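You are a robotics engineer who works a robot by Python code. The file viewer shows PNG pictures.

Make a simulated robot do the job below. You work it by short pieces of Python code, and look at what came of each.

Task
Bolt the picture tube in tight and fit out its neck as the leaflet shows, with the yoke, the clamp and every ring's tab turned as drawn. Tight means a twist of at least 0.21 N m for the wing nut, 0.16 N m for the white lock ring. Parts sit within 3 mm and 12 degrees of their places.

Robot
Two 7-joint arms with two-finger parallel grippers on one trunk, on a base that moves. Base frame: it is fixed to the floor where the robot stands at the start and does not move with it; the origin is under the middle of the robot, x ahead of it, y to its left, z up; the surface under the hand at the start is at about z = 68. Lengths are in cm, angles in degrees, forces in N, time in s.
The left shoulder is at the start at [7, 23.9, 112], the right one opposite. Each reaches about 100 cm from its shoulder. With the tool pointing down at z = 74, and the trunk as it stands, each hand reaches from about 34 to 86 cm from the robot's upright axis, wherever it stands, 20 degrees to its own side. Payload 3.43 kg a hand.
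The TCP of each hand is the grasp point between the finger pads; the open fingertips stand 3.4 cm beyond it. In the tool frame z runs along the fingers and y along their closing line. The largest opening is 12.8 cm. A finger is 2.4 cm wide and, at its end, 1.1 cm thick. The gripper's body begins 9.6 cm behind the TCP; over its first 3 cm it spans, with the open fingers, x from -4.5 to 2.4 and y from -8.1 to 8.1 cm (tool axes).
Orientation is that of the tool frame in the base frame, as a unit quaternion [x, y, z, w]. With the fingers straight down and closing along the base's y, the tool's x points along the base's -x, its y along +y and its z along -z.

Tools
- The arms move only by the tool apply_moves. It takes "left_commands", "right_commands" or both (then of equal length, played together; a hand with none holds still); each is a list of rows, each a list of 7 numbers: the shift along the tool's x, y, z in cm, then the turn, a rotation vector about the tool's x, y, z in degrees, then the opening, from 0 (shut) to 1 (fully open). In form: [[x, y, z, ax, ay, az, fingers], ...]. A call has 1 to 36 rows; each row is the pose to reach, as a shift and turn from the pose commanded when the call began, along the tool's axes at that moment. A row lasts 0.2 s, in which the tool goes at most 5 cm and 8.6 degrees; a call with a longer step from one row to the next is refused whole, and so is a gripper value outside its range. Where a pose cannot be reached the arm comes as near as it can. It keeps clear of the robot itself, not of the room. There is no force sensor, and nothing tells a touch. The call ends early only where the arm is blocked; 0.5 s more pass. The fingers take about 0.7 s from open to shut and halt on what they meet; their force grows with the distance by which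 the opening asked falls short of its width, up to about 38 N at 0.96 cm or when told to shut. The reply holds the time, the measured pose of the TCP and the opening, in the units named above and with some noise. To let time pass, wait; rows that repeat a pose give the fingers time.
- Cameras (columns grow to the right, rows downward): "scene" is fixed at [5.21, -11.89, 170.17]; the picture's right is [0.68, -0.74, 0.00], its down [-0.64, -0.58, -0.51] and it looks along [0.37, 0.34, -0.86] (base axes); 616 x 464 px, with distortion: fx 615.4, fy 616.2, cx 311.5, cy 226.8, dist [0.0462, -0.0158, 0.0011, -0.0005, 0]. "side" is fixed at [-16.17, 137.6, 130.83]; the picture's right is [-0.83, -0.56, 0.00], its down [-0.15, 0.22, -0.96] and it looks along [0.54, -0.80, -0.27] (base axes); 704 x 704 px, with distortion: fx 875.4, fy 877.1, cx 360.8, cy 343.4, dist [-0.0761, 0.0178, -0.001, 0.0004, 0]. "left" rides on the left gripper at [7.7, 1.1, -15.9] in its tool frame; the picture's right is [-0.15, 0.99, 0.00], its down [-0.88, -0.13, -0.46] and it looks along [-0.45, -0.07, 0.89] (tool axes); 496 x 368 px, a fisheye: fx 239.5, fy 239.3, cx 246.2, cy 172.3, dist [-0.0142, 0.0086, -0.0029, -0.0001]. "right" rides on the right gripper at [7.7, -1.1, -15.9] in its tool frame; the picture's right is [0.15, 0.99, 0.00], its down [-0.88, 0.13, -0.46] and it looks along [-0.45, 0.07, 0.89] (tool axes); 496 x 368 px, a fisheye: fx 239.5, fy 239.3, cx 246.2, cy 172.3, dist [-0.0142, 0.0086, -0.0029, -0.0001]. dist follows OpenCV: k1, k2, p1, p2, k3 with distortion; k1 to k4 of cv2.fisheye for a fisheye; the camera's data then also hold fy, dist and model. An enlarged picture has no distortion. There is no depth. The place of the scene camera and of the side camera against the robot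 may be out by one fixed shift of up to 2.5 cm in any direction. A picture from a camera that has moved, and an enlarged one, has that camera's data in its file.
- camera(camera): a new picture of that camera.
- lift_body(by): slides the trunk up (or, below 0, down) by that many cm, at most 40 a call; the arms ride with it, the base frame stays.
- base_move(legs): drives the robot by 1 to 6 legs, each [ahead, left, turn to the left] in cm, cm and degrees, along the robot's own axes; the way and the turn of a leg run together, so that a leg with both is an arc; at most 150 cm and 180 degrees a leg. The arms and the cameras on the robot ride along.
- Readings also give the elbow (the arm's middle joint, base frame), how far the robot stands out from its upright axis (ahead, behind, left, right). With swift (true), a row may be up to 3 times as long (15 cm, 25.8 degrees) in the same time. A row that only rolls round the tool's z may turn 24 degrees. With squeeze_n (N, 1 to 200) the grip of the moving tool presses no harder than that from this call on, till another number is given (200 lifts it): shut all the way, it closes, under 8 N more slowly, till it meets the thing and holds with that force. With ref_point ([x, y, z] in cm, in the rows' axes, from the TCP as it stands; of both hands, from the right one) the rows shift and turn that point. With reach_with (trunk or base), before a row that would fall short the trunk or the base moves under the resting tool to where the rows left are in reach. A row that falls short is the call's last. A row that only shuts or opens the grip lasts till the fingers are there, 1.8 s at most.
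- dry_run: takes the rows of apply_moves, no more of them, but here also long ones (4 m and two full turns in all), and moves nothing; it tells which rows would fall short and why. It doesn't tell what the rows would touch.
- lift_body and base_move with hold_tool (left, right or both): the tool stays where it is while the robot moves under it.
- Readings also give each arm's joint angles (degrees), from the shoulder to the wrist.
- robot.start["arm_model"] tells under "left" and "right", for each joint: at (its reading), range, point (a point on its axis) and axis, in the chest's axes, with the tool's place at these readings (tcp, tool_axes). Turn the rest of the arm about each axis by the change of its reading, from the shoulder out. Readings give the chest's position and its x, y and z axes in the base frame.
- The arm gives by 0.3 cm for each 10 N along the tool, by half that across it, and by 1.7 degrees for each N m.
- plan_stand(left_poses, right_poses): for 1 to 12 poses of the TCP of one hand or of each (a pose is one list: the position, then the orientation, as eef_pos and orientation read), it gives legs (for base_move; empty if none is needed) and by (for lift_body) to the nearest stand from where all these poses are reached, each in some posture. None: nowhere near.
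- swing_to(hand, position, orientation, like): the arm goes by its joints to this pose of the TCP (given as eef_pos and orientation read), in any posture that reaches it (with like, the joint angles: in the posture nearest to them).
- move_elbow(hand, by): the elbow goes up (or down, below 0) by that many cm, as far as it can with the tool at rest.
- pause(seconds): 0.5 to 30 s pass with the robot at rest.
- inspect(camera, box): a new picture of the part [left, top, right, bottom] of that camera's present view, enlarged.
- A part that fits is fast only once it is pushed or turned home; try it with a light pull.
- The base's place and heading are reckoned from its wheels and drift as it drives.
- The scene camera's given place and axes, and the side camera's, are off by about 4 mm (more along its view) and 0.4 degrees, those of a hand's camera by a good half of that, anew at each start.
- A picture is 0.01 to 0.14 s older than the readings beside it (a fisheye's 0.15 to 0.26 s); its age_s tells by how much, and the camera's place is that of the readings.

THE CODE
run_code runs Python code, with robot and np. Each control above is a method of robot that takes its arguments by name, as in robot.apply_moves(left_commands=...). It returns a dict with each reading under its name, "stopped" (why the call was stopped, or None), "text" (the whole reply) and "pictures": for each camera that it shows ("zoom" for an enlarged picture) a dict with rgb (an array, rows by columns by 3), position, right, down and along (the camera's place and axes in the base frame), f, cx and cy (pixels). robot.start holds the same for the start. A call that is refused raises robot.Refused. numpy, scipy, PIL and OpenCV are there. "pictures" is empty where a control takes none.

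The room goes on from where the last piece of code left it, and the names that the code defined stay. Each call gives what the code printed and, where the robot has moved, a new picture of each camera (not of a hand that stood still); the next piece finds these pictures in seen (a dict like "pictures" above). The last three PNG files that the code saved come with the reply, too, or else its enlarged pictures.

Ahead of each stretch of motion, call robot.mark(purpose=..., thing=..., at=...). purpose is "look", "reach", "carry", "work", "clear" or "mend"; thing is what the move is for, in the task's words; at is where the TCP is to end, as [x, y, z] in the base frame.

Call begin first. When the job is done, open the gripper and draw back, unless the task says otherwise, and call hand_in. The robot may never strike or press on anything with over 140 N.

Request:
begin()

```text
The code runs in /workdir/runs/start0.
clock: 0.0
left_eef_pos: [34.75, 27.48, 116.68]
left_orientation: [-0.001, 1.0, -0.001, 0.0]
left_width: 12.79
left_joint angles: [-4.3, 135.7, 36.9, 129.1, 142.2, -79.9, 51.9]
left_elbow: [11.98, 52.62, 143.51]
right_eef_pos: [43.82, -5.79, 113.65]
right_orientation: [-0.001, 1.0, 0.0, -0.001]
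right_width: 12.81
right_joint angles: [101.6, 19.6, -60.2, 113.6, -64.5, 115.1, -77.3]
right_elbow: [47.34, -35.66, 121.94]
trunk travel left (down, up): [-60.0, 34.0]
robot x, y, heading: [-0.12, 0.04, 0.1]
stands out: [55.0, 29.9, 61.0, 43.2]
chest position: [0.35, 0.01, 111.89]
chest axes: [[1.0, 0.0, -0.0031], [0.0, 1.0, -0.0009], [0.0031, 0.0009, 1.0]]
at 0 s; pictures: scene, right, left, side
```

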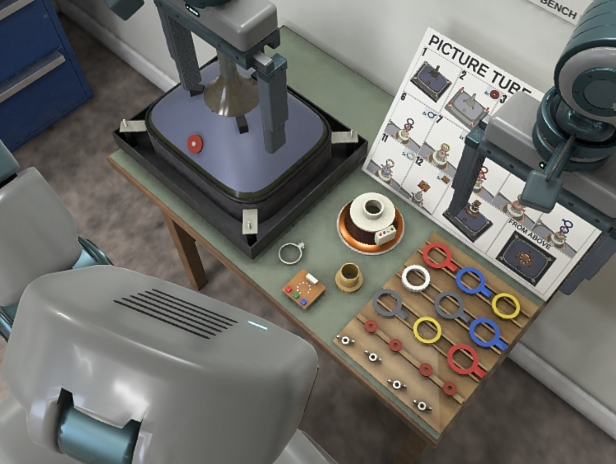

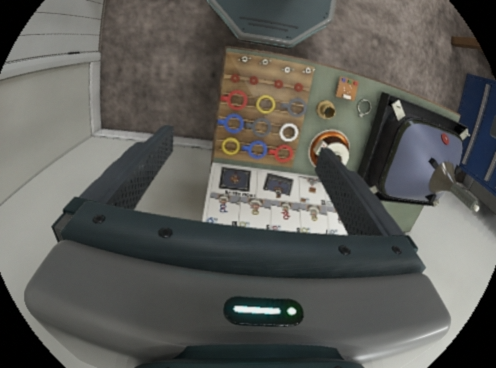

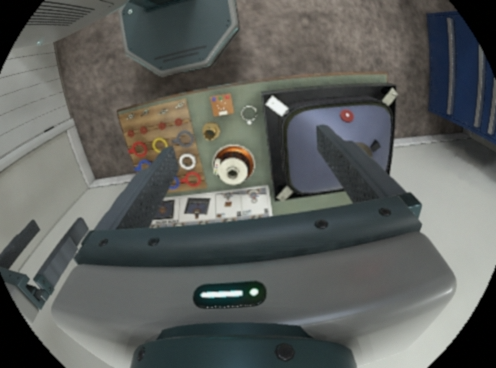

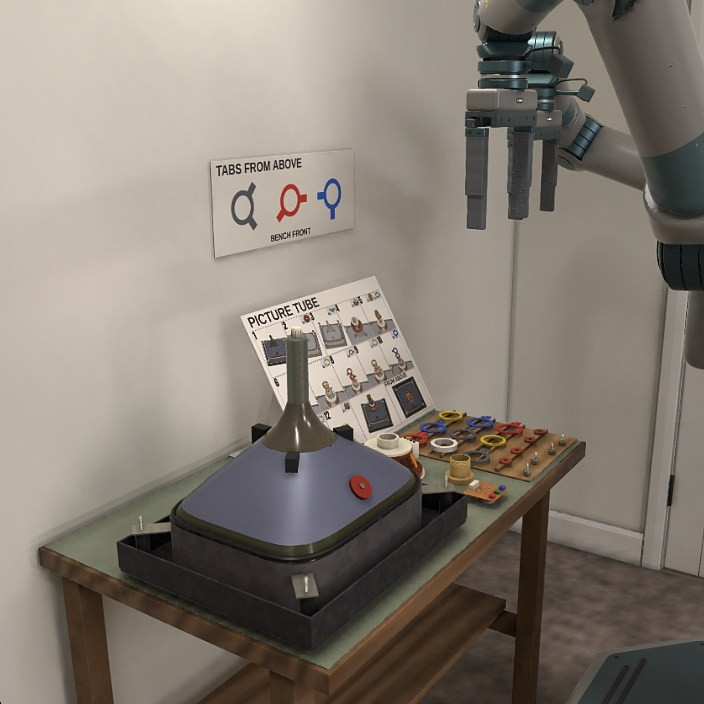

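```python
import numpy as np, cv2
from PIL import Image
print(robot.start.keys())
print({k:(v if k!='rgb' else v.shape) for k,v in robot.start['pictures']['scene'].items()})
r=robot.inspect(camera='scene', box=[350,20,610,310])
z=r['pictures']['zoom']; print({k:(v if k!='rgb' else v.shape) for k,v in z.items()})
Image.fromarray(z['rgb']).save('a1.png')
r=robot.inspect(camera='side', box=[230,265,445,445])
Image.fromarray(r['pictures']['zoom']['rgb']).save('a2.png')
r=robot.inspect(camera='side', box=[200,135,370,270])
Image.fromarray(r['pictures']['zoom']['rgb']).save('a3.png')
print(r['text'])
```

```text
dict_keys(['stopped', 'text', 'clock', 'left_eef_pos', 'left_orientation', 'left_width', 'left_joint angles', 'left_elbow', 'right_eef_pos', 'right_orientation', 'right_width', 'right_joint angles', 'right_elbow', 'trunk travel left (down, up)', 'robot x, y, heading', 'stands out', 'chest position', 'chest axes', 'pictures', 'arm_model'])
{'position': array([  5.21, -11.89, 170.17]), 'right': array([ 0.6758, -0.7371,  0.    ]), 'down': array([-0.6361, -0.5832, -0.5053]), 'along': array([ 0.3724,  0.3414, -0.863 ]), 'f': 615.4, 'cx': 311.5, 'cy': 226.8, 'fy': 616.2, 'dist': array([ 0.0462, -0.0158,  0.0011, -0.0005,  0.    ]), 'model': 'radial', 'age_s': 0.107, 'rgb': (464, 616, 3)}
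{'position': array([  5.21, -11.89, 170.17]), 'right': array([ 0.6758, -0.7371,  0.    ]), 'down': array([-0.6361, -0.5832, -0.5053]), 'along': array([ 0.3724,  0.3414, -0.863 ]), 'f': 984.8, 'cx': 112.4, 'cy': 329.1, 'age_s': 0.107, 'rgb': (462, 616, 3)}
4.12 times; it has an f, cx and cy of its own
at 0 s; pictures: a1.png, a2.png, a3.png
```

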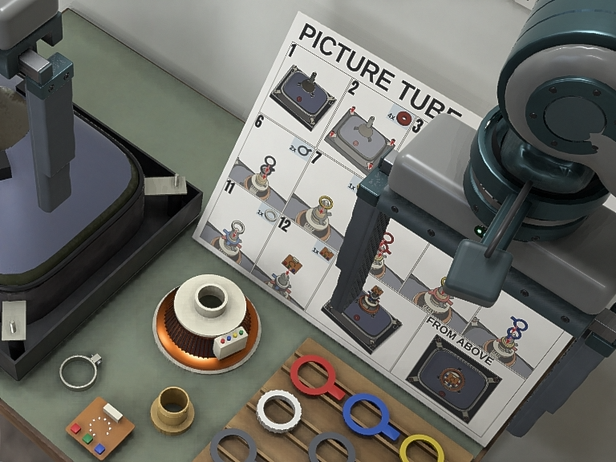

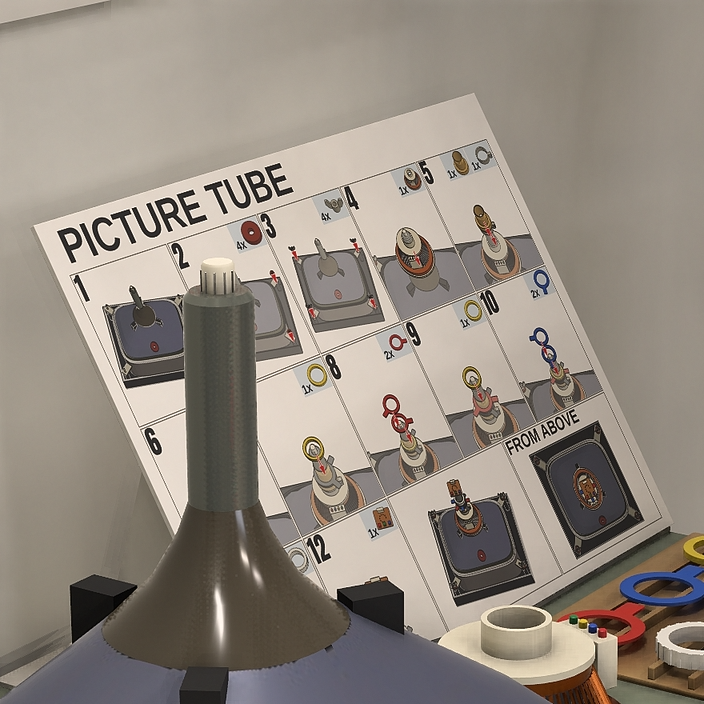

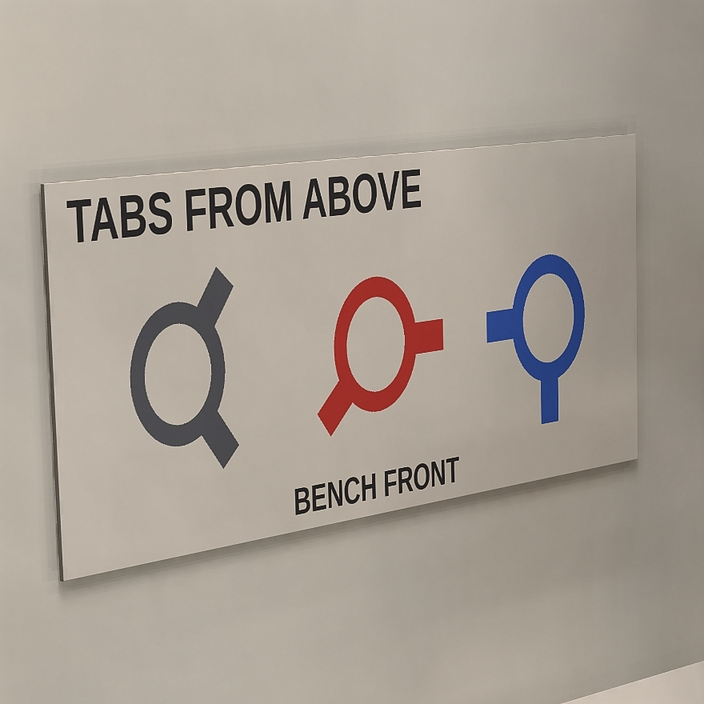

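```python
def zoom(cam, box, name=None):
    r=robot.inspect(camera=cam, box=[int(b) for b in box]); z=r['pictures']['zoom']
    if name: Image.fromarray(z['rgb']).save(name)
    return z
zoom('scene',[400,40,505,120],'a1.png')
zoom('scene',[365,105,470,185],'a2.png')
zoom('scene',[360,145,465,225],'a3.png')
```

```text
at 0 s; pictures: a1.png, a2.png, a3.png
```

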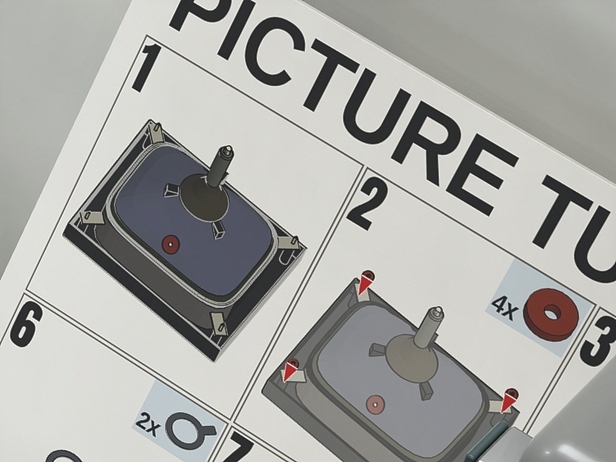

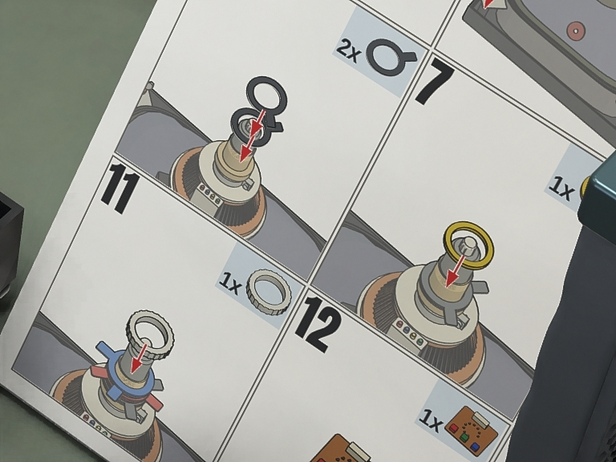

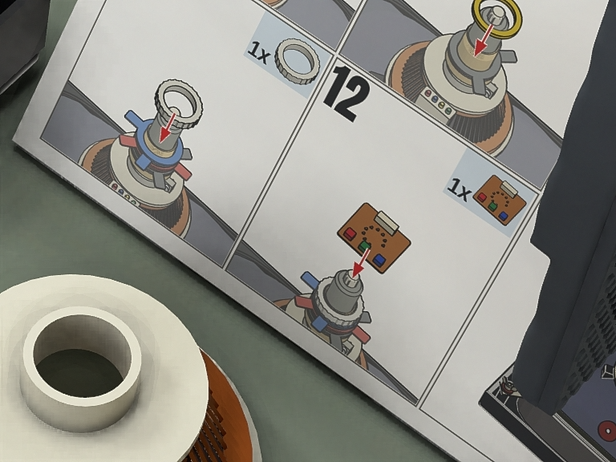

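```python
zoom('scene',[480,220,585,300],'a1.png')
zoom('side',[300,285,405,385],'a2.png')
zoom('side',[330,335,440,440],'a3.png')
```

```text
at 0 s; pictures: a1.png, a2.png, a3.png
```

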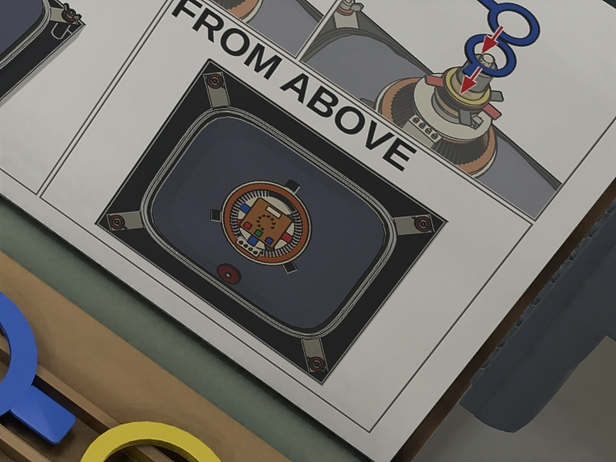

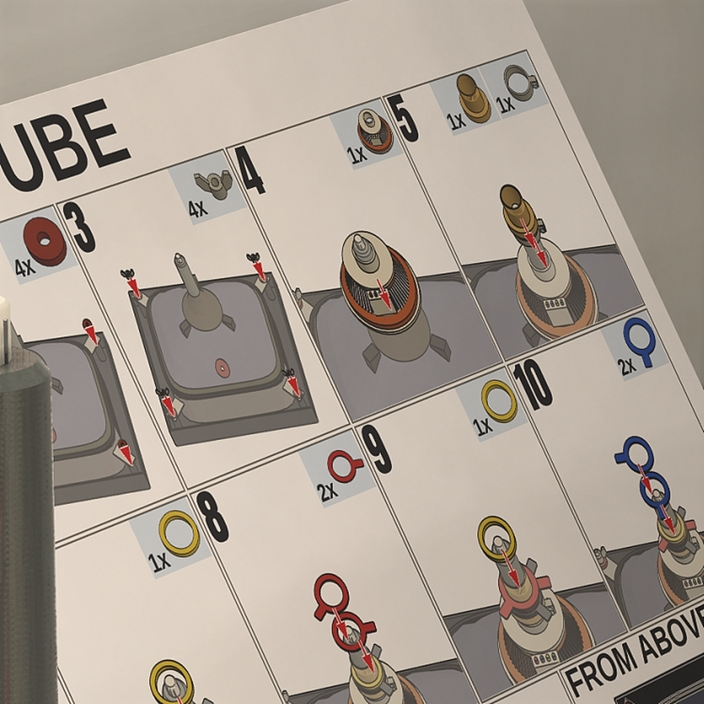

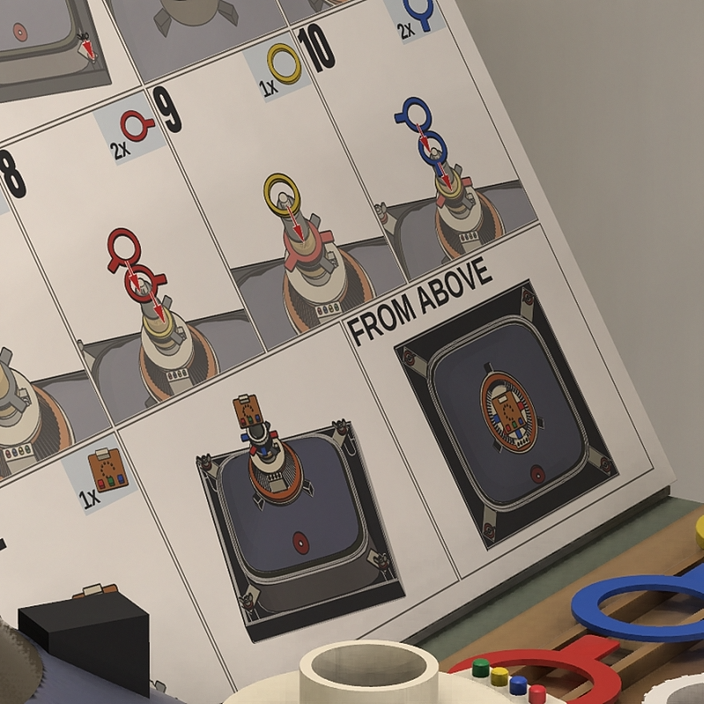

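```python
zoom('scene',[265,180,425,320],'a1.png')
zoom('scene',[325,230,545,440],'a2.png')
zoom('side',[350,400,590,540],'a3.png')
```

```text
at 0 s; pictures: a1.png, a2.png, a3.png
```

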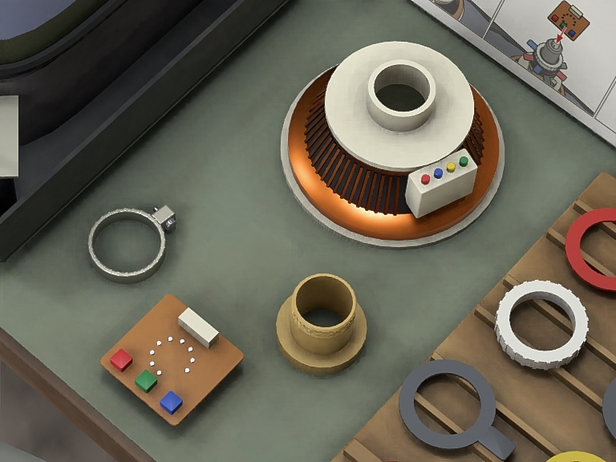

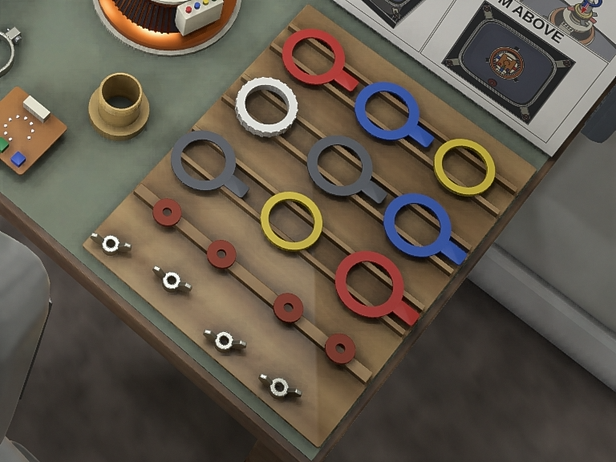

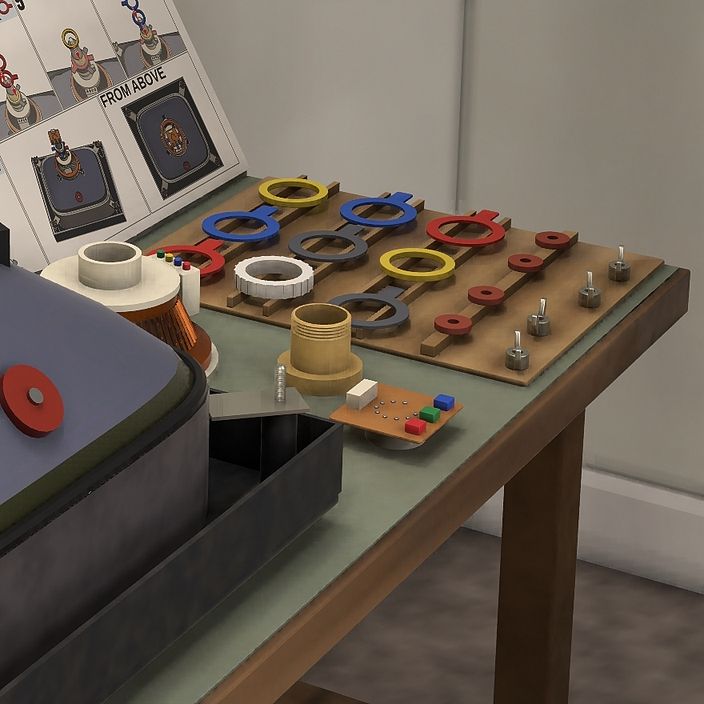

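```python
zoom('side',[400,415,517,532],'a1.png')
zoom('side',[480,400,597,517],'a2.png')
zoom('side',[245,545,362,662],'a3.png')
```

```text
at 0 s; pictures: a1.png, a2.png, a3.png
```

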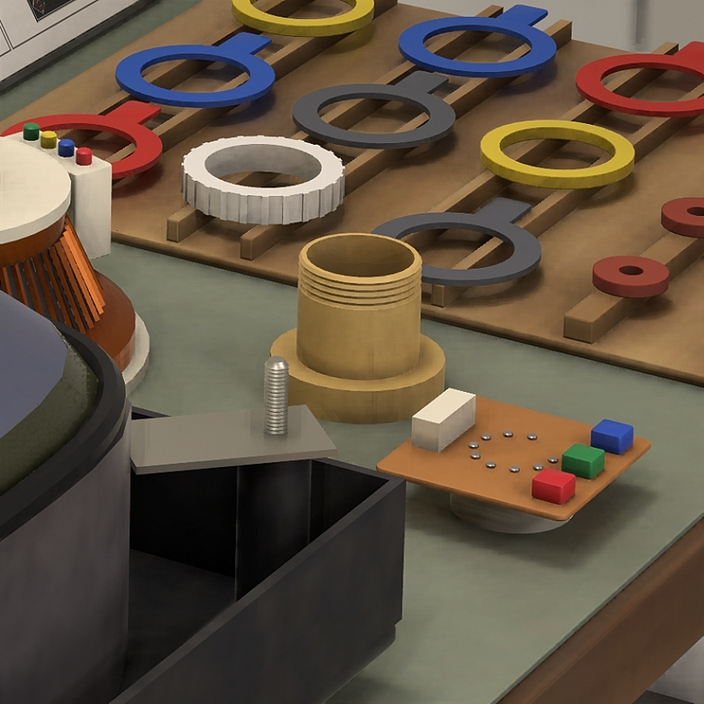

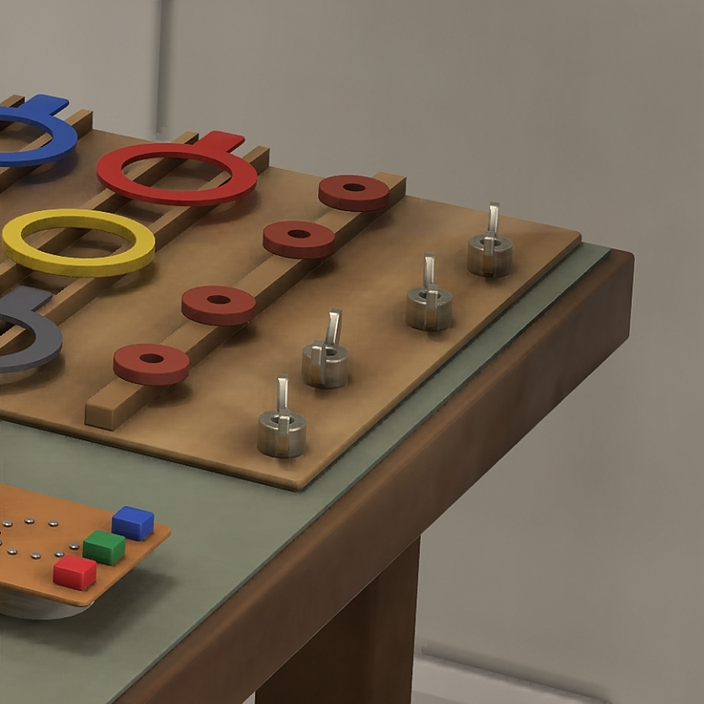

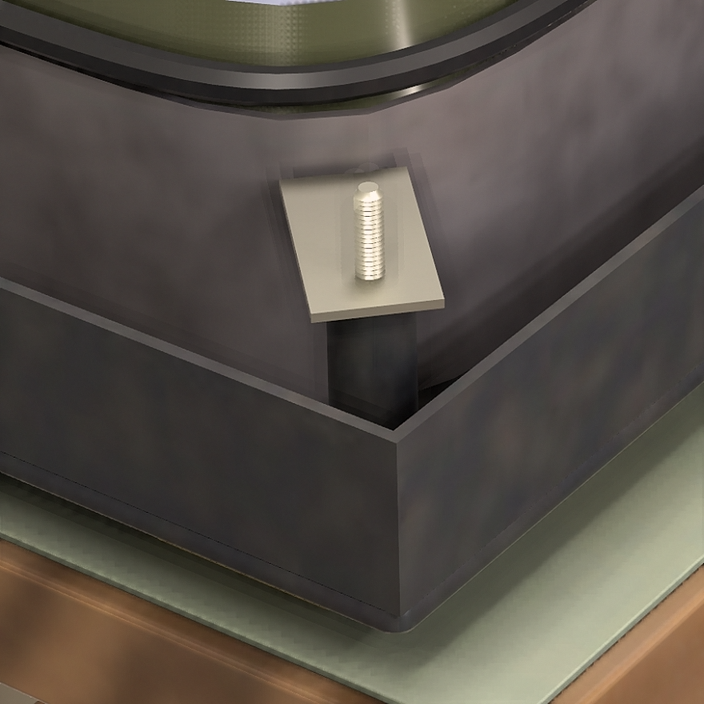

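```python
zoom('side',[360,295,400,340],'a1.png')
zoom('side',[335,305,375,350],'a2.png')
zoom('scene',[505,242,545,274],'a3.png')
```

```text
at 0 s; pictures: a1.png, a2.png, a3.png
```

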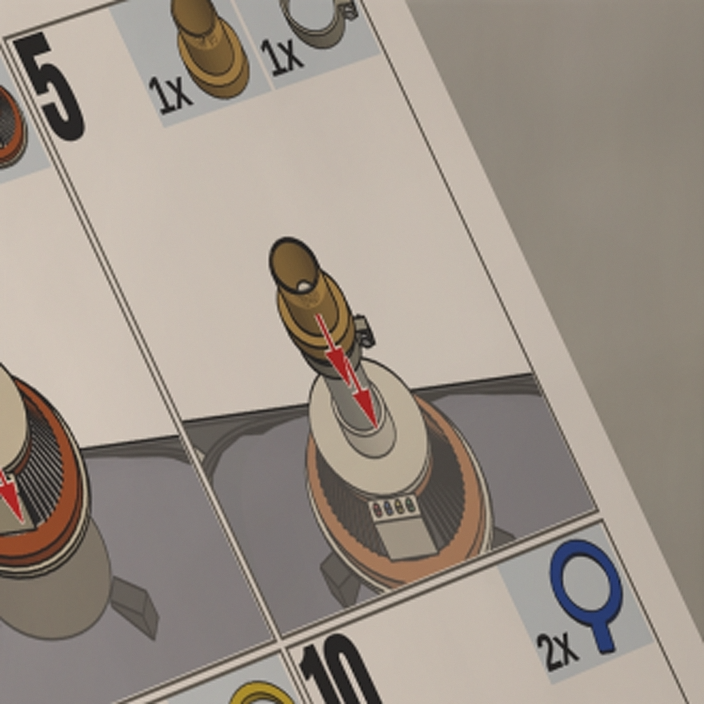

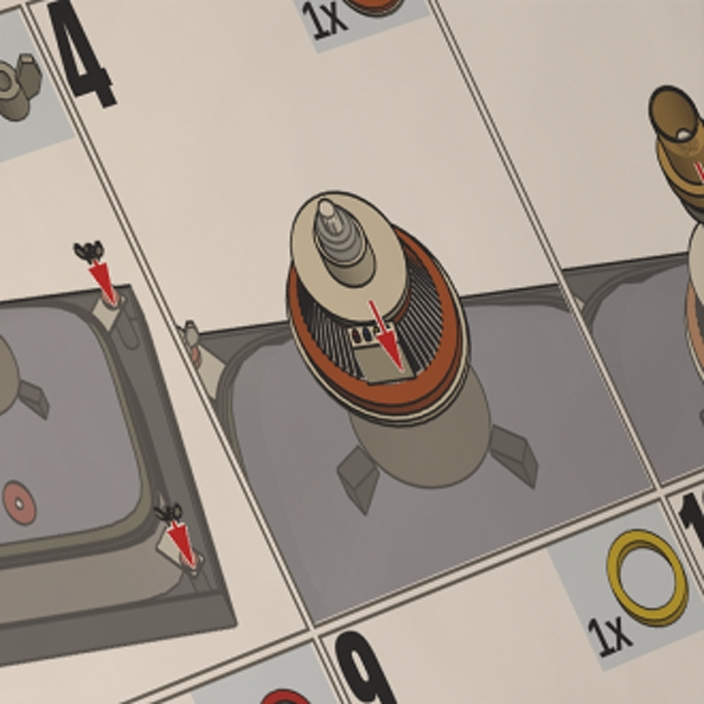

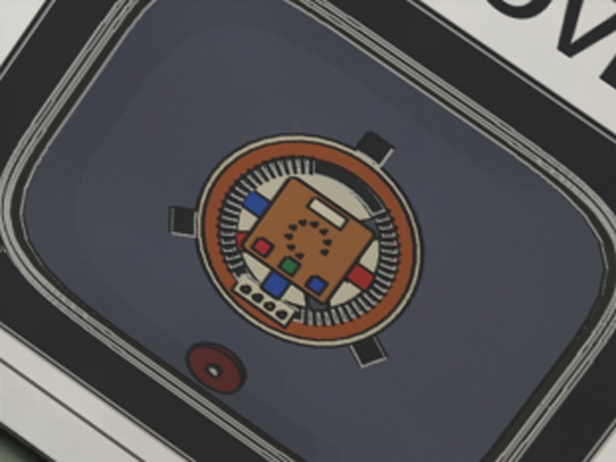

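```python
from scipy.spatial.transform import Rotation as Rot
from scipy.optimize import least_squares
def camR(p): return np.array([p['right'],p['down'],p['along']],float)
def Kmat(p): return np.array([[p['f'],0,p['cx']],[0,p.get('fy',p['f']),p['cy']],[0,0,1.]])
def nray(p,uv):
    uv=np.array(uv,float).reshape(-1,1,2)
    m=p.get('model')
    if m is None or 'dist' not in p:
        n=np.stack([(uv[:,0,0]-p['cx'])/p['f'],(uv[:,0,1]-p['cy'])/p.get('fy',p['f'])],1)
    elif m=='radial': n=cv2.undistortPoints(uv,Kmat(p),np.array(p['dist'])).reshape(-1,2)
    else: n=cv2.fisheye.undistortPoints(uv,Kmat(p),np.array(p['dist'])).reshape(-1,2)
    return np.c_[n,np.ones(len(n))]
def ray(p,uv):
    d=nray(p,uv)@camR(p); d/=np.linalg.norm(d,axis=1,keepdims=True)
    return np.array(p['position'],float), (d[0] if np.ndim(uv)==1 else d)
def proj(p,P):
    P=np.array(P,float); one=P.ndim==1; P=P.reshape(-1,3)
    c=(P-p['position'])@camR(p).T
    m=p.get('model')
    if m is None or 'dist' not in p:
        uv=np.c_[c[:,0]/c[:,2]*p['f']+p['cx'],c[:,1]/c[:,2]*p.get('fy',p['f'])+p['cy']]
    elif m=='radial':
        uv=cv2.projectPoints(c.reshape(-1,1,3),np.zeros(3),np.zeros(3),Kmat(p),np.array(p['dist']))[0].reshape(-1,2)
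    else:
        r=np.hypot(c[:,0],c[:,1]); th=np.arctan2(r,c[:,2]); k=p['dist']
        td=th*(1+k[0]*th**2+k[1]*th**4+k[2]*th**6+k[3]*th**8)
        s=td/np.maximum(r,1e-9)
        uv=np.c_[c[:,0]*s*p['f']+p['cx'],c[:,1]*s*p['fy']+p['cy']]
    return uv[0] if one else uv
def onz(p,uv,z):
    o,d=ray(p,uv)
    if d.ndim==1: return o+d*(z-o[2])/d[2]
    return o+d*((z-o[2])/d[:,2])[:,None]
def tri(obs):
    A=np.zeros((3,3));b=np.zeros(3);L=[]
    for p,uv in obs:
        o,d=ray(p,uv);M=np.eye(3)-np.outer(d,d);A+=M;b+=M@o;L.append((o,M))
    X=np.linalg.solve(A,b)
    return X,[round(float(np.linalg.norm(M@(X-o))),2) for o,M in L]
def warp(p,O,U,V,w,h,s,interp=cv2.INTER_CUBIC):
    # picture of plane O+U*i/s+V*j/s
    ii,jj=np.meshgrid(np.arange(int(w*s))/s,np.arange(int(h*s))/s)
    P=np.array(O)+ii[...,None]*np.array(U)+jj[...,None]*np.array(V)
    uv=proj(p,P.reshape(-1,3)).reshape(ii.shape+(2,)).astype(np.float32)
    return cv2.remap(p['rgb'],uv[...,0],uv[...,1],interp)
def save(a,n): Image.fromarray(a).save(n)
np.set_printoptions(precision=2,suppress=True,linewidth=160)
S0=robot.start['pictures']
zs=zoom('scene',[350,20,610,310]); zd=zoom('side',[230,265,445,445]); zw=zoom('side',[200,135,370,270])
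print('leaflet TL',tri([(zs,(298,11)),(zd,(33,226))]))
print('leaflet BR',tri([(zs,(486,449)),(zd,(672,522))]))
print('BL',onz(zs,(193,235),68.3))
for k in ('left','right'):
    print(k,{a:b for a,b in S0[k].items() if a!='rgb'})
print(robot.start['arm_model'])
# wall card flatten
src=np.float32([[43,184],[636,134],[637,459],[63,581]])
print(src)
```

```text
leaflet TL (array([80.87, 30.03, 95.32]), [0.16, 0.16])
leaflet BR (array([ 66.07, -12.76,  69.14]), [0.54, 0.54])
BL [66.29 30.22 68.3 ]
left {'position': array([ 27.09,  28.49, 132.61]), 'right': array([ 0.15,  0.99, -0.  ]), 'down': array([ 0.88, -0.13,  0.46]), 'along': array([ 0.45, -0.07, -0.89]), 'f': 239.5, 'cx': 246.2, 'cy': 172.3, 'fy': 239.3, 'dist': array([-0.01,  0.01, -0.  , -0.  ]), 'model': 'fisheye', 'age_s': 0.232}
right {'position': array([ 36.29,  -6.57, 129.5 ]), 'right': array([-0.15,  0.99, -0.  ]), 'down': array([0.88, 0.13, 0.45]), 'along': array([ 0.45,  0.07, -0.89]), 'f': 239.5, 'cx': 246.2, 'cy': 172.3, 'fy': 239.3, 'dist': array([-0.01,  0.01, -0.  , -0.  ]), 'model': 'fisheye', 'age_s': 0.234}
{'left': {'at': [-4.32, 135.71, 36.87, 129.14, 142.17, -79.89, 51.9], 'range': [[-66.0, 170.0], [-23.0, 147.0], [-147.0, 147.0], [2.0, 144.0], [-164.0, 164.0], [-115.0, 115.0], [-172.0, 172.0]], 'point': [[6.66, 16.23, 0.07], [6.66, 23.85, 0.08], [7.32, 32.81, 9.26], [11.58, 52.33, 31.86], [19.98, 44.88, 32.56], [33.94, 27.17, 28.62], [33.97, 27.17, 23.12]], 'axis': [[0.0, -1.0, -0.0009], [0.9974, 0.0001, -0.0723], [-0.0517, -0.6976, -0.7146], [0.558, 0.5732, -0.6], [-0.6097, 0.7737, 0.1721], [-0.786, -0.6182, -0.0053], [-0.0063, -0.0006, 1.0]], 'slides': [False, False, False, False, False, False, False], 'tcp': [34.09, 27.18, 5.02], 'tool_axes': [[-1.0, -0.0016, -0.0063], [-0.0016, 1.0, 0.0006],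 [0.0063, 0.0006, -1.0]]}, 'right': {'at': [101.57, 19.62, -60.22, 113.61, -64.51, 115.08, -77.32], 'range': [[-66.0, 170.0], [-23.0, 147.0], [-147.0, 147.0], [2.0, 144.0], [-164.0, 164.0], [-115.0, 115.0], [-172.0, 172.0]], 'point': [[6.66, -16.43, 0.04], [6.66, -24.04, 0.04], [18.51, -28.36, 2.5], [46.77, -35.77, 10.02], [47.61, -26.19, 15.87], [43.02, -5.97, 25.58], [43.05, -5.97, 20.08]], 'axis': [[0.0, -1.0, -0.0009], [0.2035, 0.0009, -0.9791], [0.9222, -0.3359, 0.1914], [-0.3399, -0.4685, 0.8154], [-0.2005, 0.8832, 0.4239], [-0.9757, -0.2191, -0.0049], [0.0048, 0.0011, -1.0]], 'slides': [False, False, False, False, False, False, False], 'tcp': [43.13, -5.95, 1.98], 'tool_axes': [[-1.0, 0.0004, -0.0048], [0.0004, 1.0, 0.0011], [0.0048, 0.0011, -1.0]]}}
[[ 43. 184.]
 [636. 134.]
 [637. 459.]
 [ 63. 581.]]
at 0 s; pictures: 020_zoom.png, 021_zoom.png, 022_zoom.png
```

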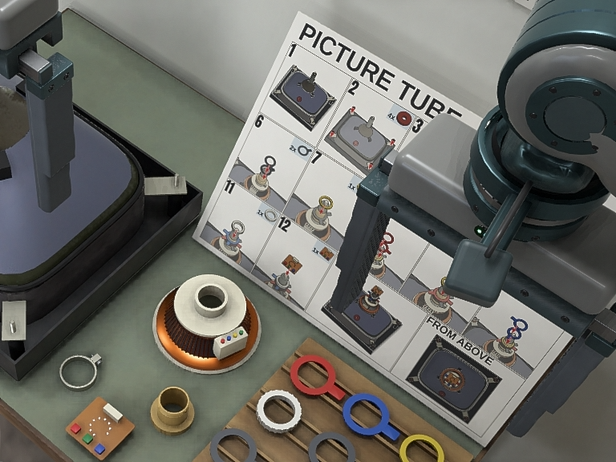

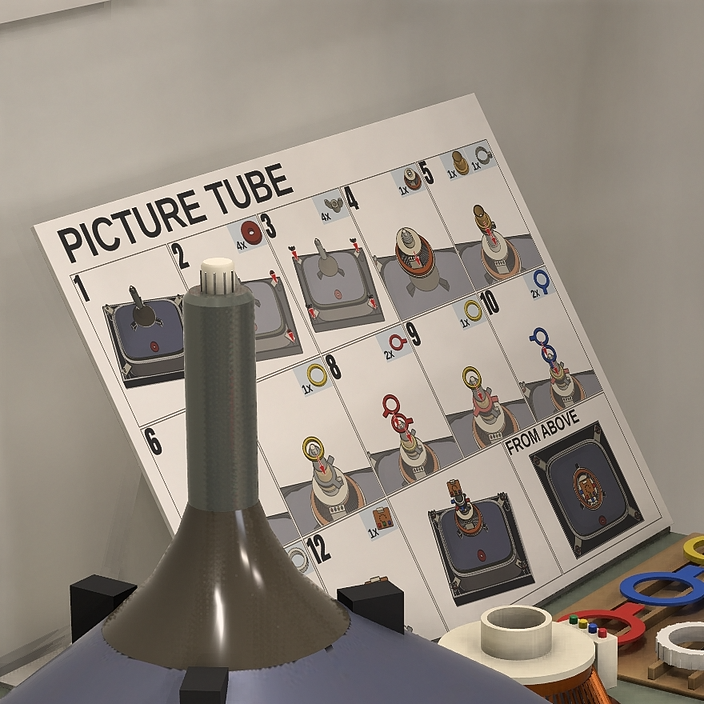

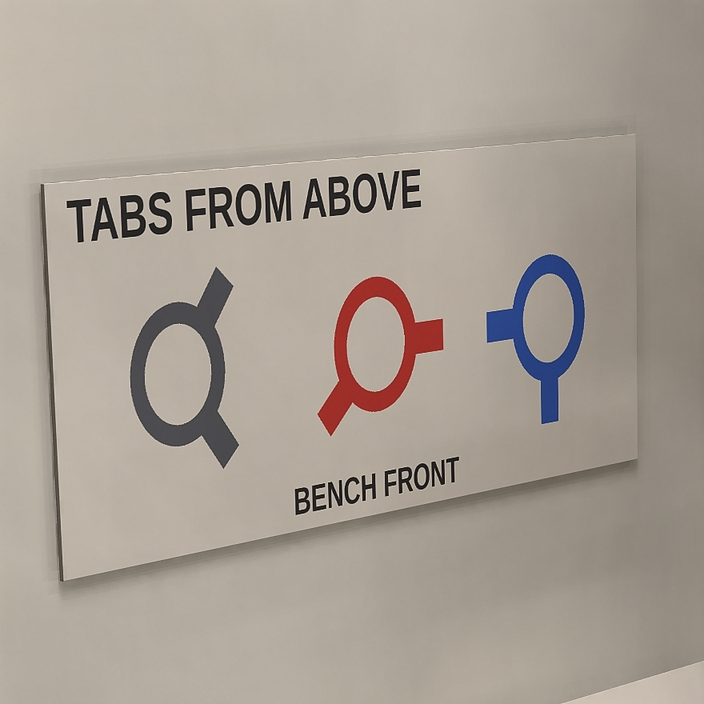

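```python
# wall card: vertical plane x=const
def onplane(p,uv,P0,n):
    o,d=ray(p,uv); n=np.array(n,float)
    t=((np.array(P0)-o)@n)/(d@n)
    return o+d*(t[...,None] if np.ndim(t) else t)
C=onplane(zw,src,[82,0,0],[1,0,0]); print(C)
im=warp(zw,C[0]+[0,1,1],[0,-1,0],[0,0,-1],abs(C[1,1]-C[0,1])+2,abs(C[3,2]-C[0,2])+2,24)
save(im,'a1.png')
TL=np.array([80.87,30.03,95.32]);BL=np.array([66.1,30.1,68.9])
V=(BL-TL)/np.linalg.norm(BL-TL);U=np.array([0,-1.,0])
print(V,np.linalg.norm(BL-TL))
def panel(cam,a,b,w,h,s=60):
    O=TL+U*a+V*b
    cs=proj(S0[cam],np.array([O,O+U*w,O+V*h,O+U*w+V*h]))
    z=zoom(cam,[cs[:,0].min()-2,cs[:,1].min()-2,cs[:,0].max()+2,cs[:,1].max()+2])
    return warp(z,O,U,V,w,h,s)
save(np.hstack([panel('side',25,3.5,9,9.5),panel('side',33.5,3.5,9,9.5)]),'a2.png')
save(np.hstack([panel('scene',0.5,12,9,9.5),panel('scene',9,12,9,9.5)]),'a3.png')
```

```text
[[ 82.    34.59 121.34]
 [ 82.    -5.46 121.41]
 [ 82.    -5.49 106.08]
 [ 82.    34.48 106.  ]]
[-0.49  0.   -0.87] 30.268369629036837
at 0 s; pictures: a1.png, a2.png, a3.png
```

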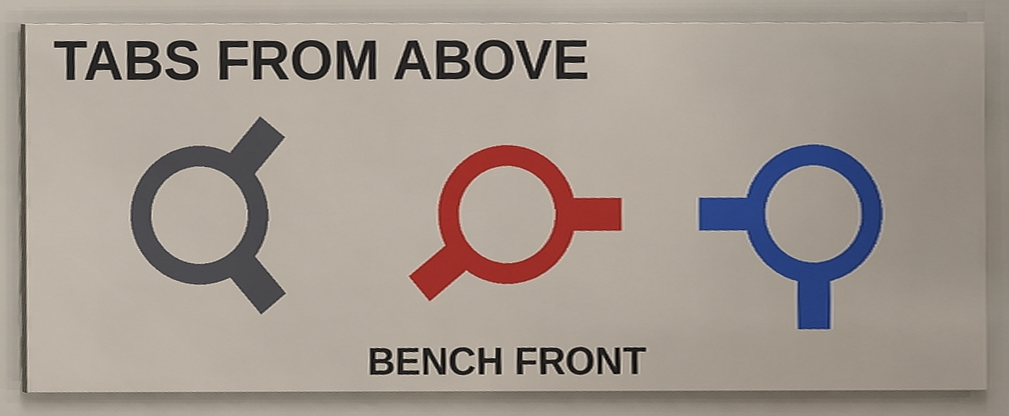

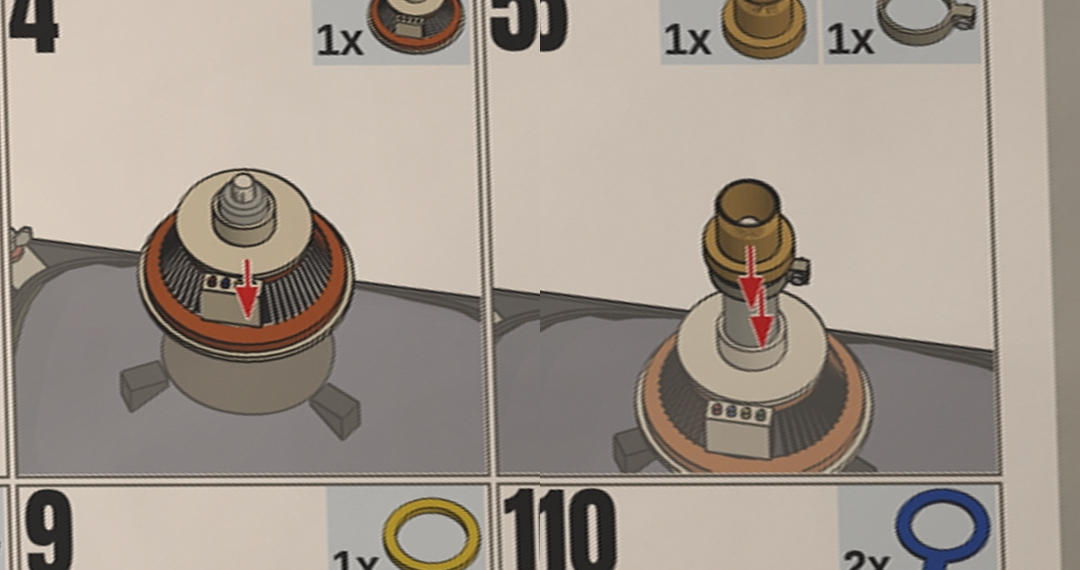

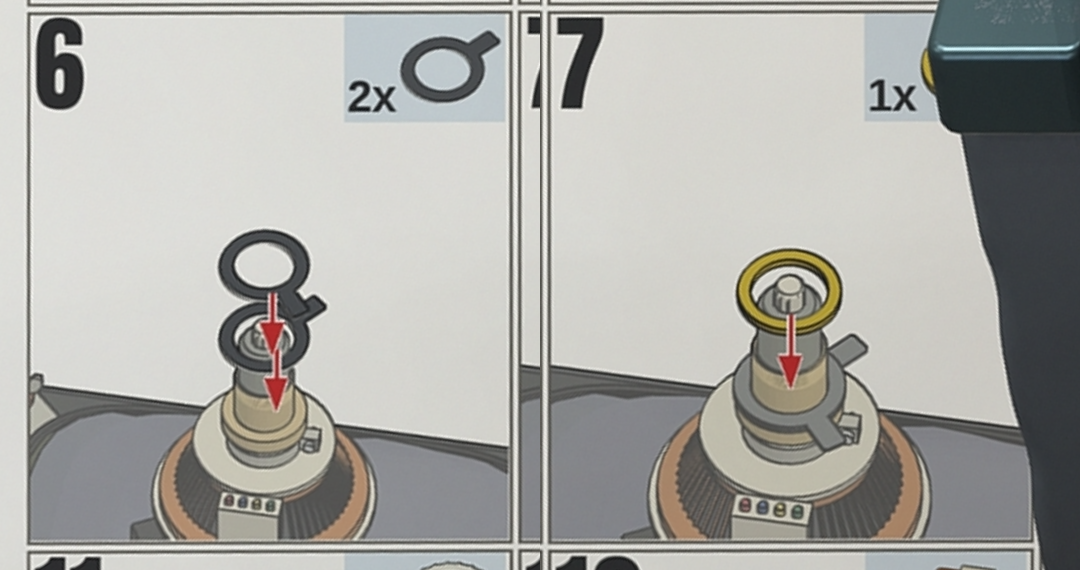

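```python
save(np.hstack([panel('side',17.3,12,8.5,9.5),panel('side',25.5,12,8.5,9.5),panel('side',33.5,12,8.5,9.5)]),'a1.png')
save(np.hstack([panel('scene',0.5,20.8,9,9.5),panel('scene',9,20.8,9,9.5)]),'a2.png')
save(np.hstack([panel('side',17,20.8,12.5,9.5),panel('scene',29.5,20.8,13,9.5)]),'a3.png')
```

```text
at 0 s; pictures: a1.png, a2.png, a3.png
```

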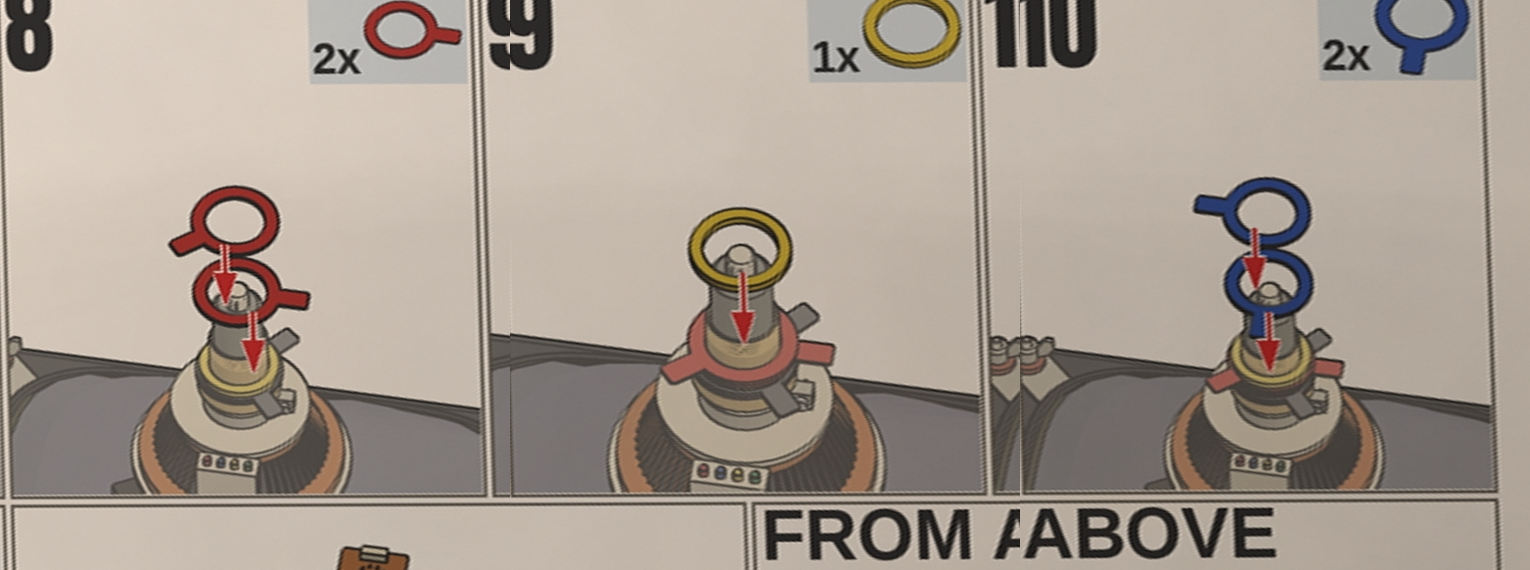

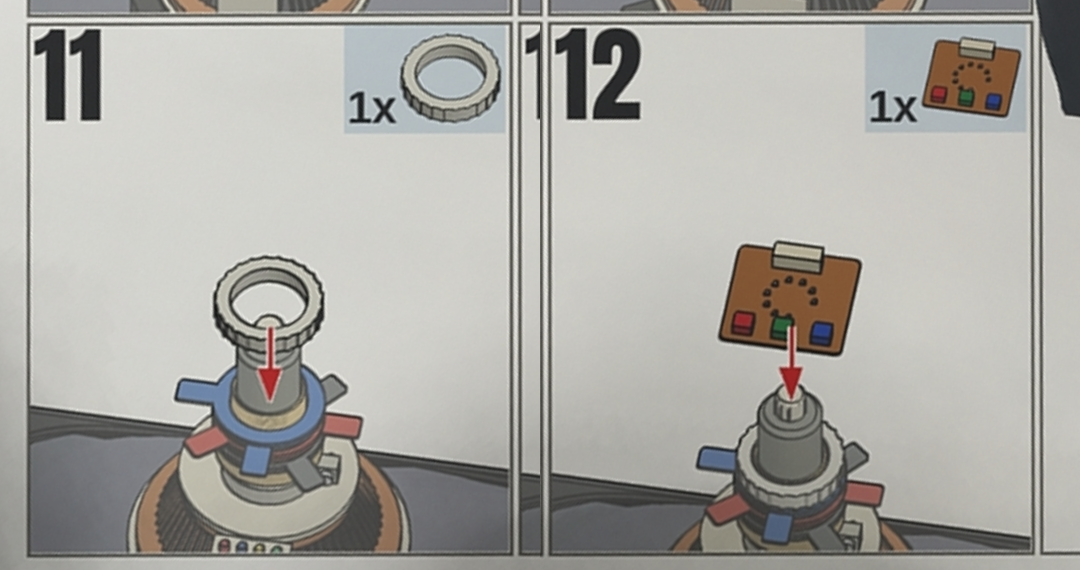

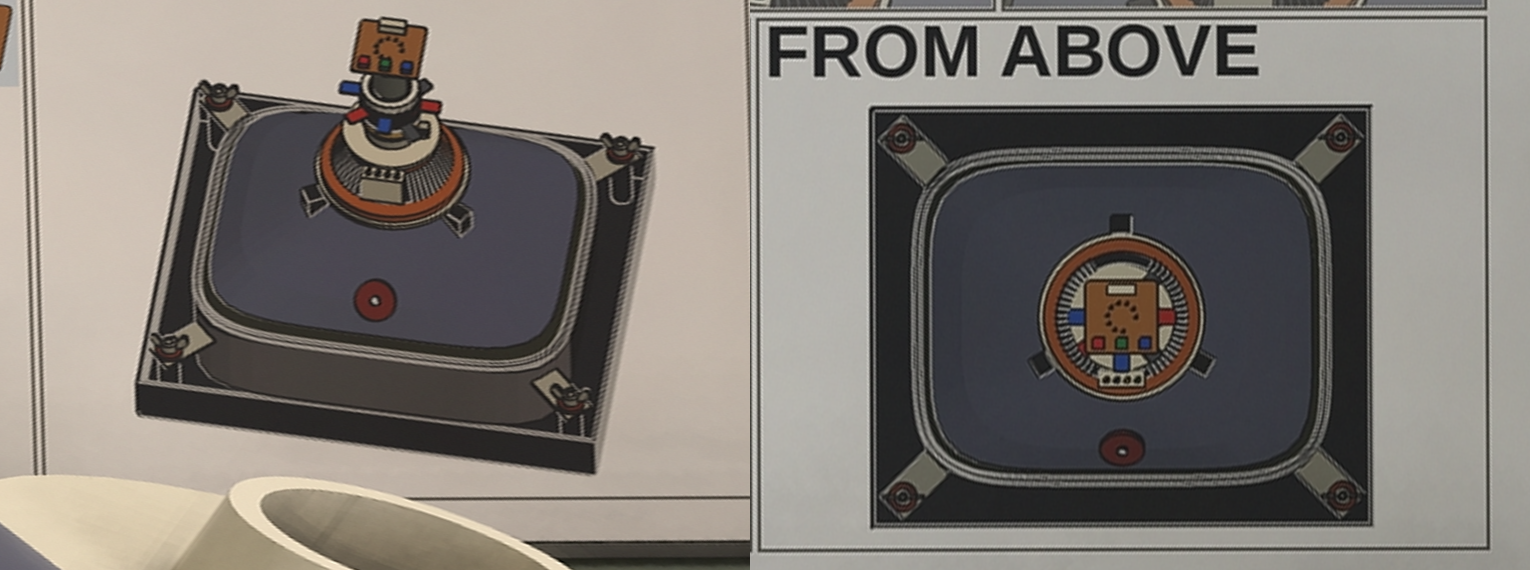

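```python
r=robot.camera(camera='right'); print(r.keys(), r['text'])
for i in range(4):
    r=robot.camera(camera='right'); print(r['pictures']['right']['position'], np.array(r['pictures']['right']['along'])*100, r.get('right_eef_pos'))
zr1=zoom('right',[210,45,320,127],'a1.png')
zr2=zoom('right',[210,90,320,172],'a2.png')
zr3=zoom('right',[300,70,420,175],'a3.png')
print({a:b for a,b in zr1.items() if a!='rgb'})
```

```text
dict_keys(['stopped', 'text', 'taken', 'pictures']) taken
[ 36.29  -6.57 129.5 ] [ 44.88   6.61 -89.11] None
[ 36.29  -6.57 129.5 ] [ 44.88   6.61 -89.11] None
[ 36.29  -6.57 129.5 ] [ 44.88   6.61 -89.11] None
[ 36.29  -6.57 129.5 ] [ 44.88   6.61 -89.11] None
{'position': array([ 36.29,  -6.57, 129.5 ]), 'right': array([-0.15,  0.99, -0.  ]), 'down': array([0.88, 0.13, 0.45]), 'along': array([ 0.45,  0.07, -0.89]), 'f': 943.5, 'cx': 159.8, 'cy': 628.2, 'age_s': 0.234}
at 0 s; pictures: a1.png, a2.png, a3.png
```

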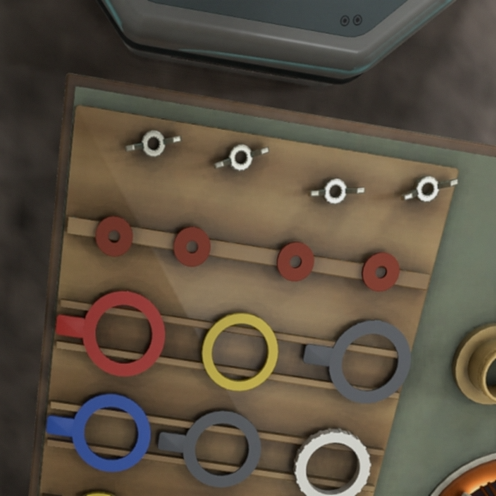

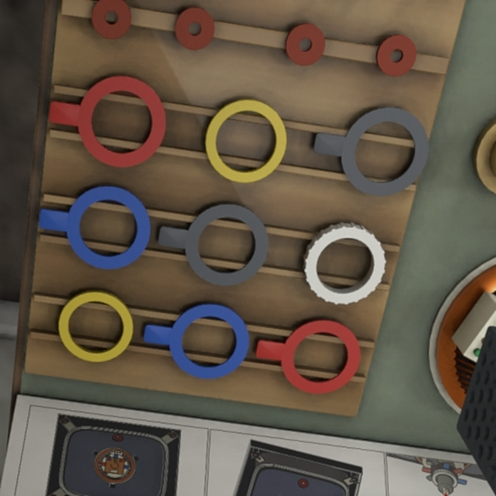

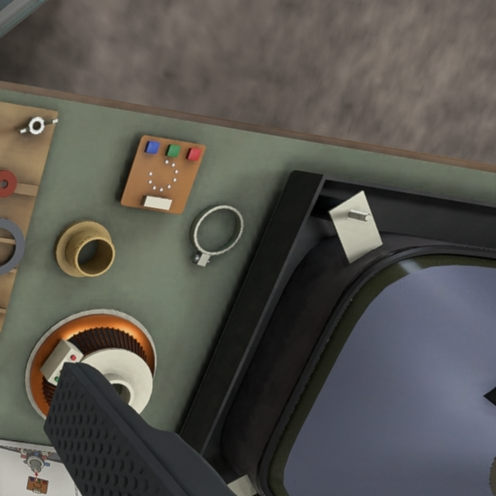

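```python
zsb=zoom('scene',[325,230,545,440]); zdn=zoom('side',[480,400,597,517]); zdp=zoom('side',[400,415,517,532]); zsp=zoom('scene',[265,180,425,320])
zd1=zoom('side',[245,545,362,662])
for n,a,b,c in [('W1',(114,236),(340,348),(353,187)),('W2',(192,246),(288,307),(298,233)),('W3',(295,262),(221,254),(218,299)),('W4',(381,271),(167,212),(151,358))]:
    print(n,tri([(zsb,b),(zdn,c)]),tri([(zr1,a),(zdn,c)]),tri([(zr1,a),(zsb,b)]))
zl1=zoom('left',[110,85,225,205],'a1.png')
zl2=zoom('left',[195,80,305,210],'a2.png')
zl3=zoom('left',[320,75,420,175],'a3.png')
```

```text
W1 (array([41.64, -9.24, 70.36]), [0.52, 0.52]) (array([41.47, -8.4 , 70.85]), [0.34, 0.34]) (array([41.35, -8.95, 69.41]), [0.39, 0.39])
W2 (array([41.49, -4.55, 70.39]), [0.51, 0.51]) (array([41.35, -3.87, 70.82]), [0.35, 0.35]) (array([41.14, -4.29, 69.82]), [0.34, 0.34])
W3 (array([41.35,  1.74, 70.38]), [0.51, 0.51]) (array([41.31,  2.22, 70.73]), [0.32, 0.32]) (array([41.07,  1.96, 69.73]), [0.28, 0.28])
W4 (array([41.15,  6.95, 70.38]), [0.49, 0.49]) (array([41.09,  7.33, 70.68]), [0.35, 0.35]) (array([40.76,  7.07, 70.24]), [0.24, 0.24])
at 0 s; pictures: a1.png, a2.png, a3.png
```

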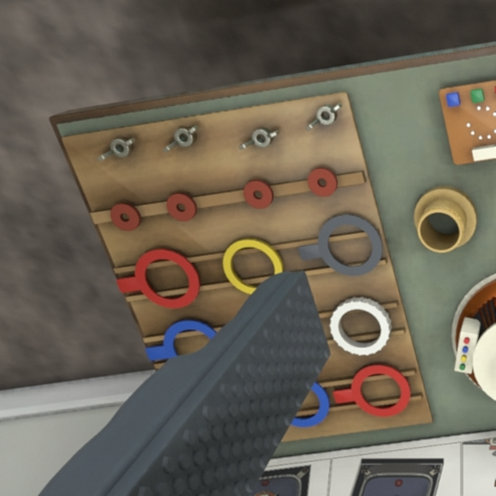

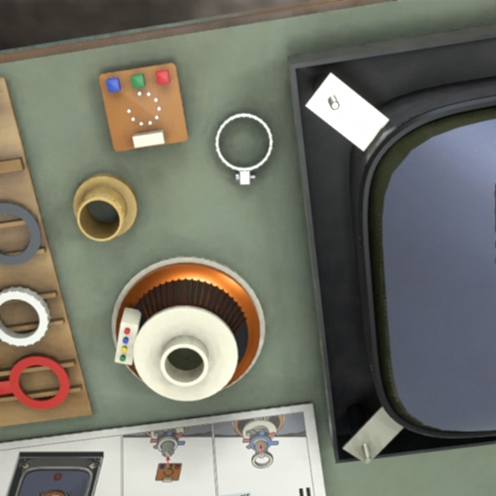

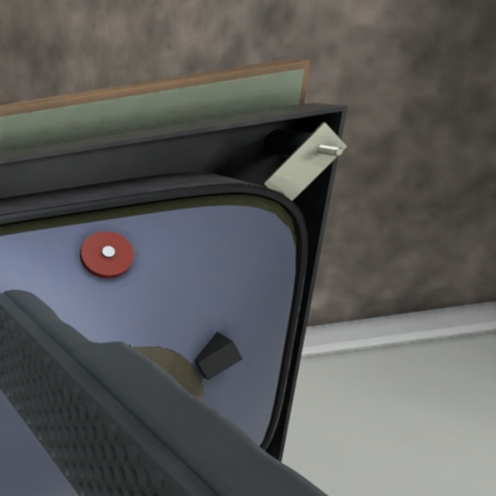

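```python
zf=zoom('side',[450,125,567,242],'a1.png')
zoom('left',[120,120,203,203],'a2.png')
zoom('left',[295,105,378,188],'a3.png')
```

```text
at 0 s; pictures: a1.png, a2.png, a3.png
```

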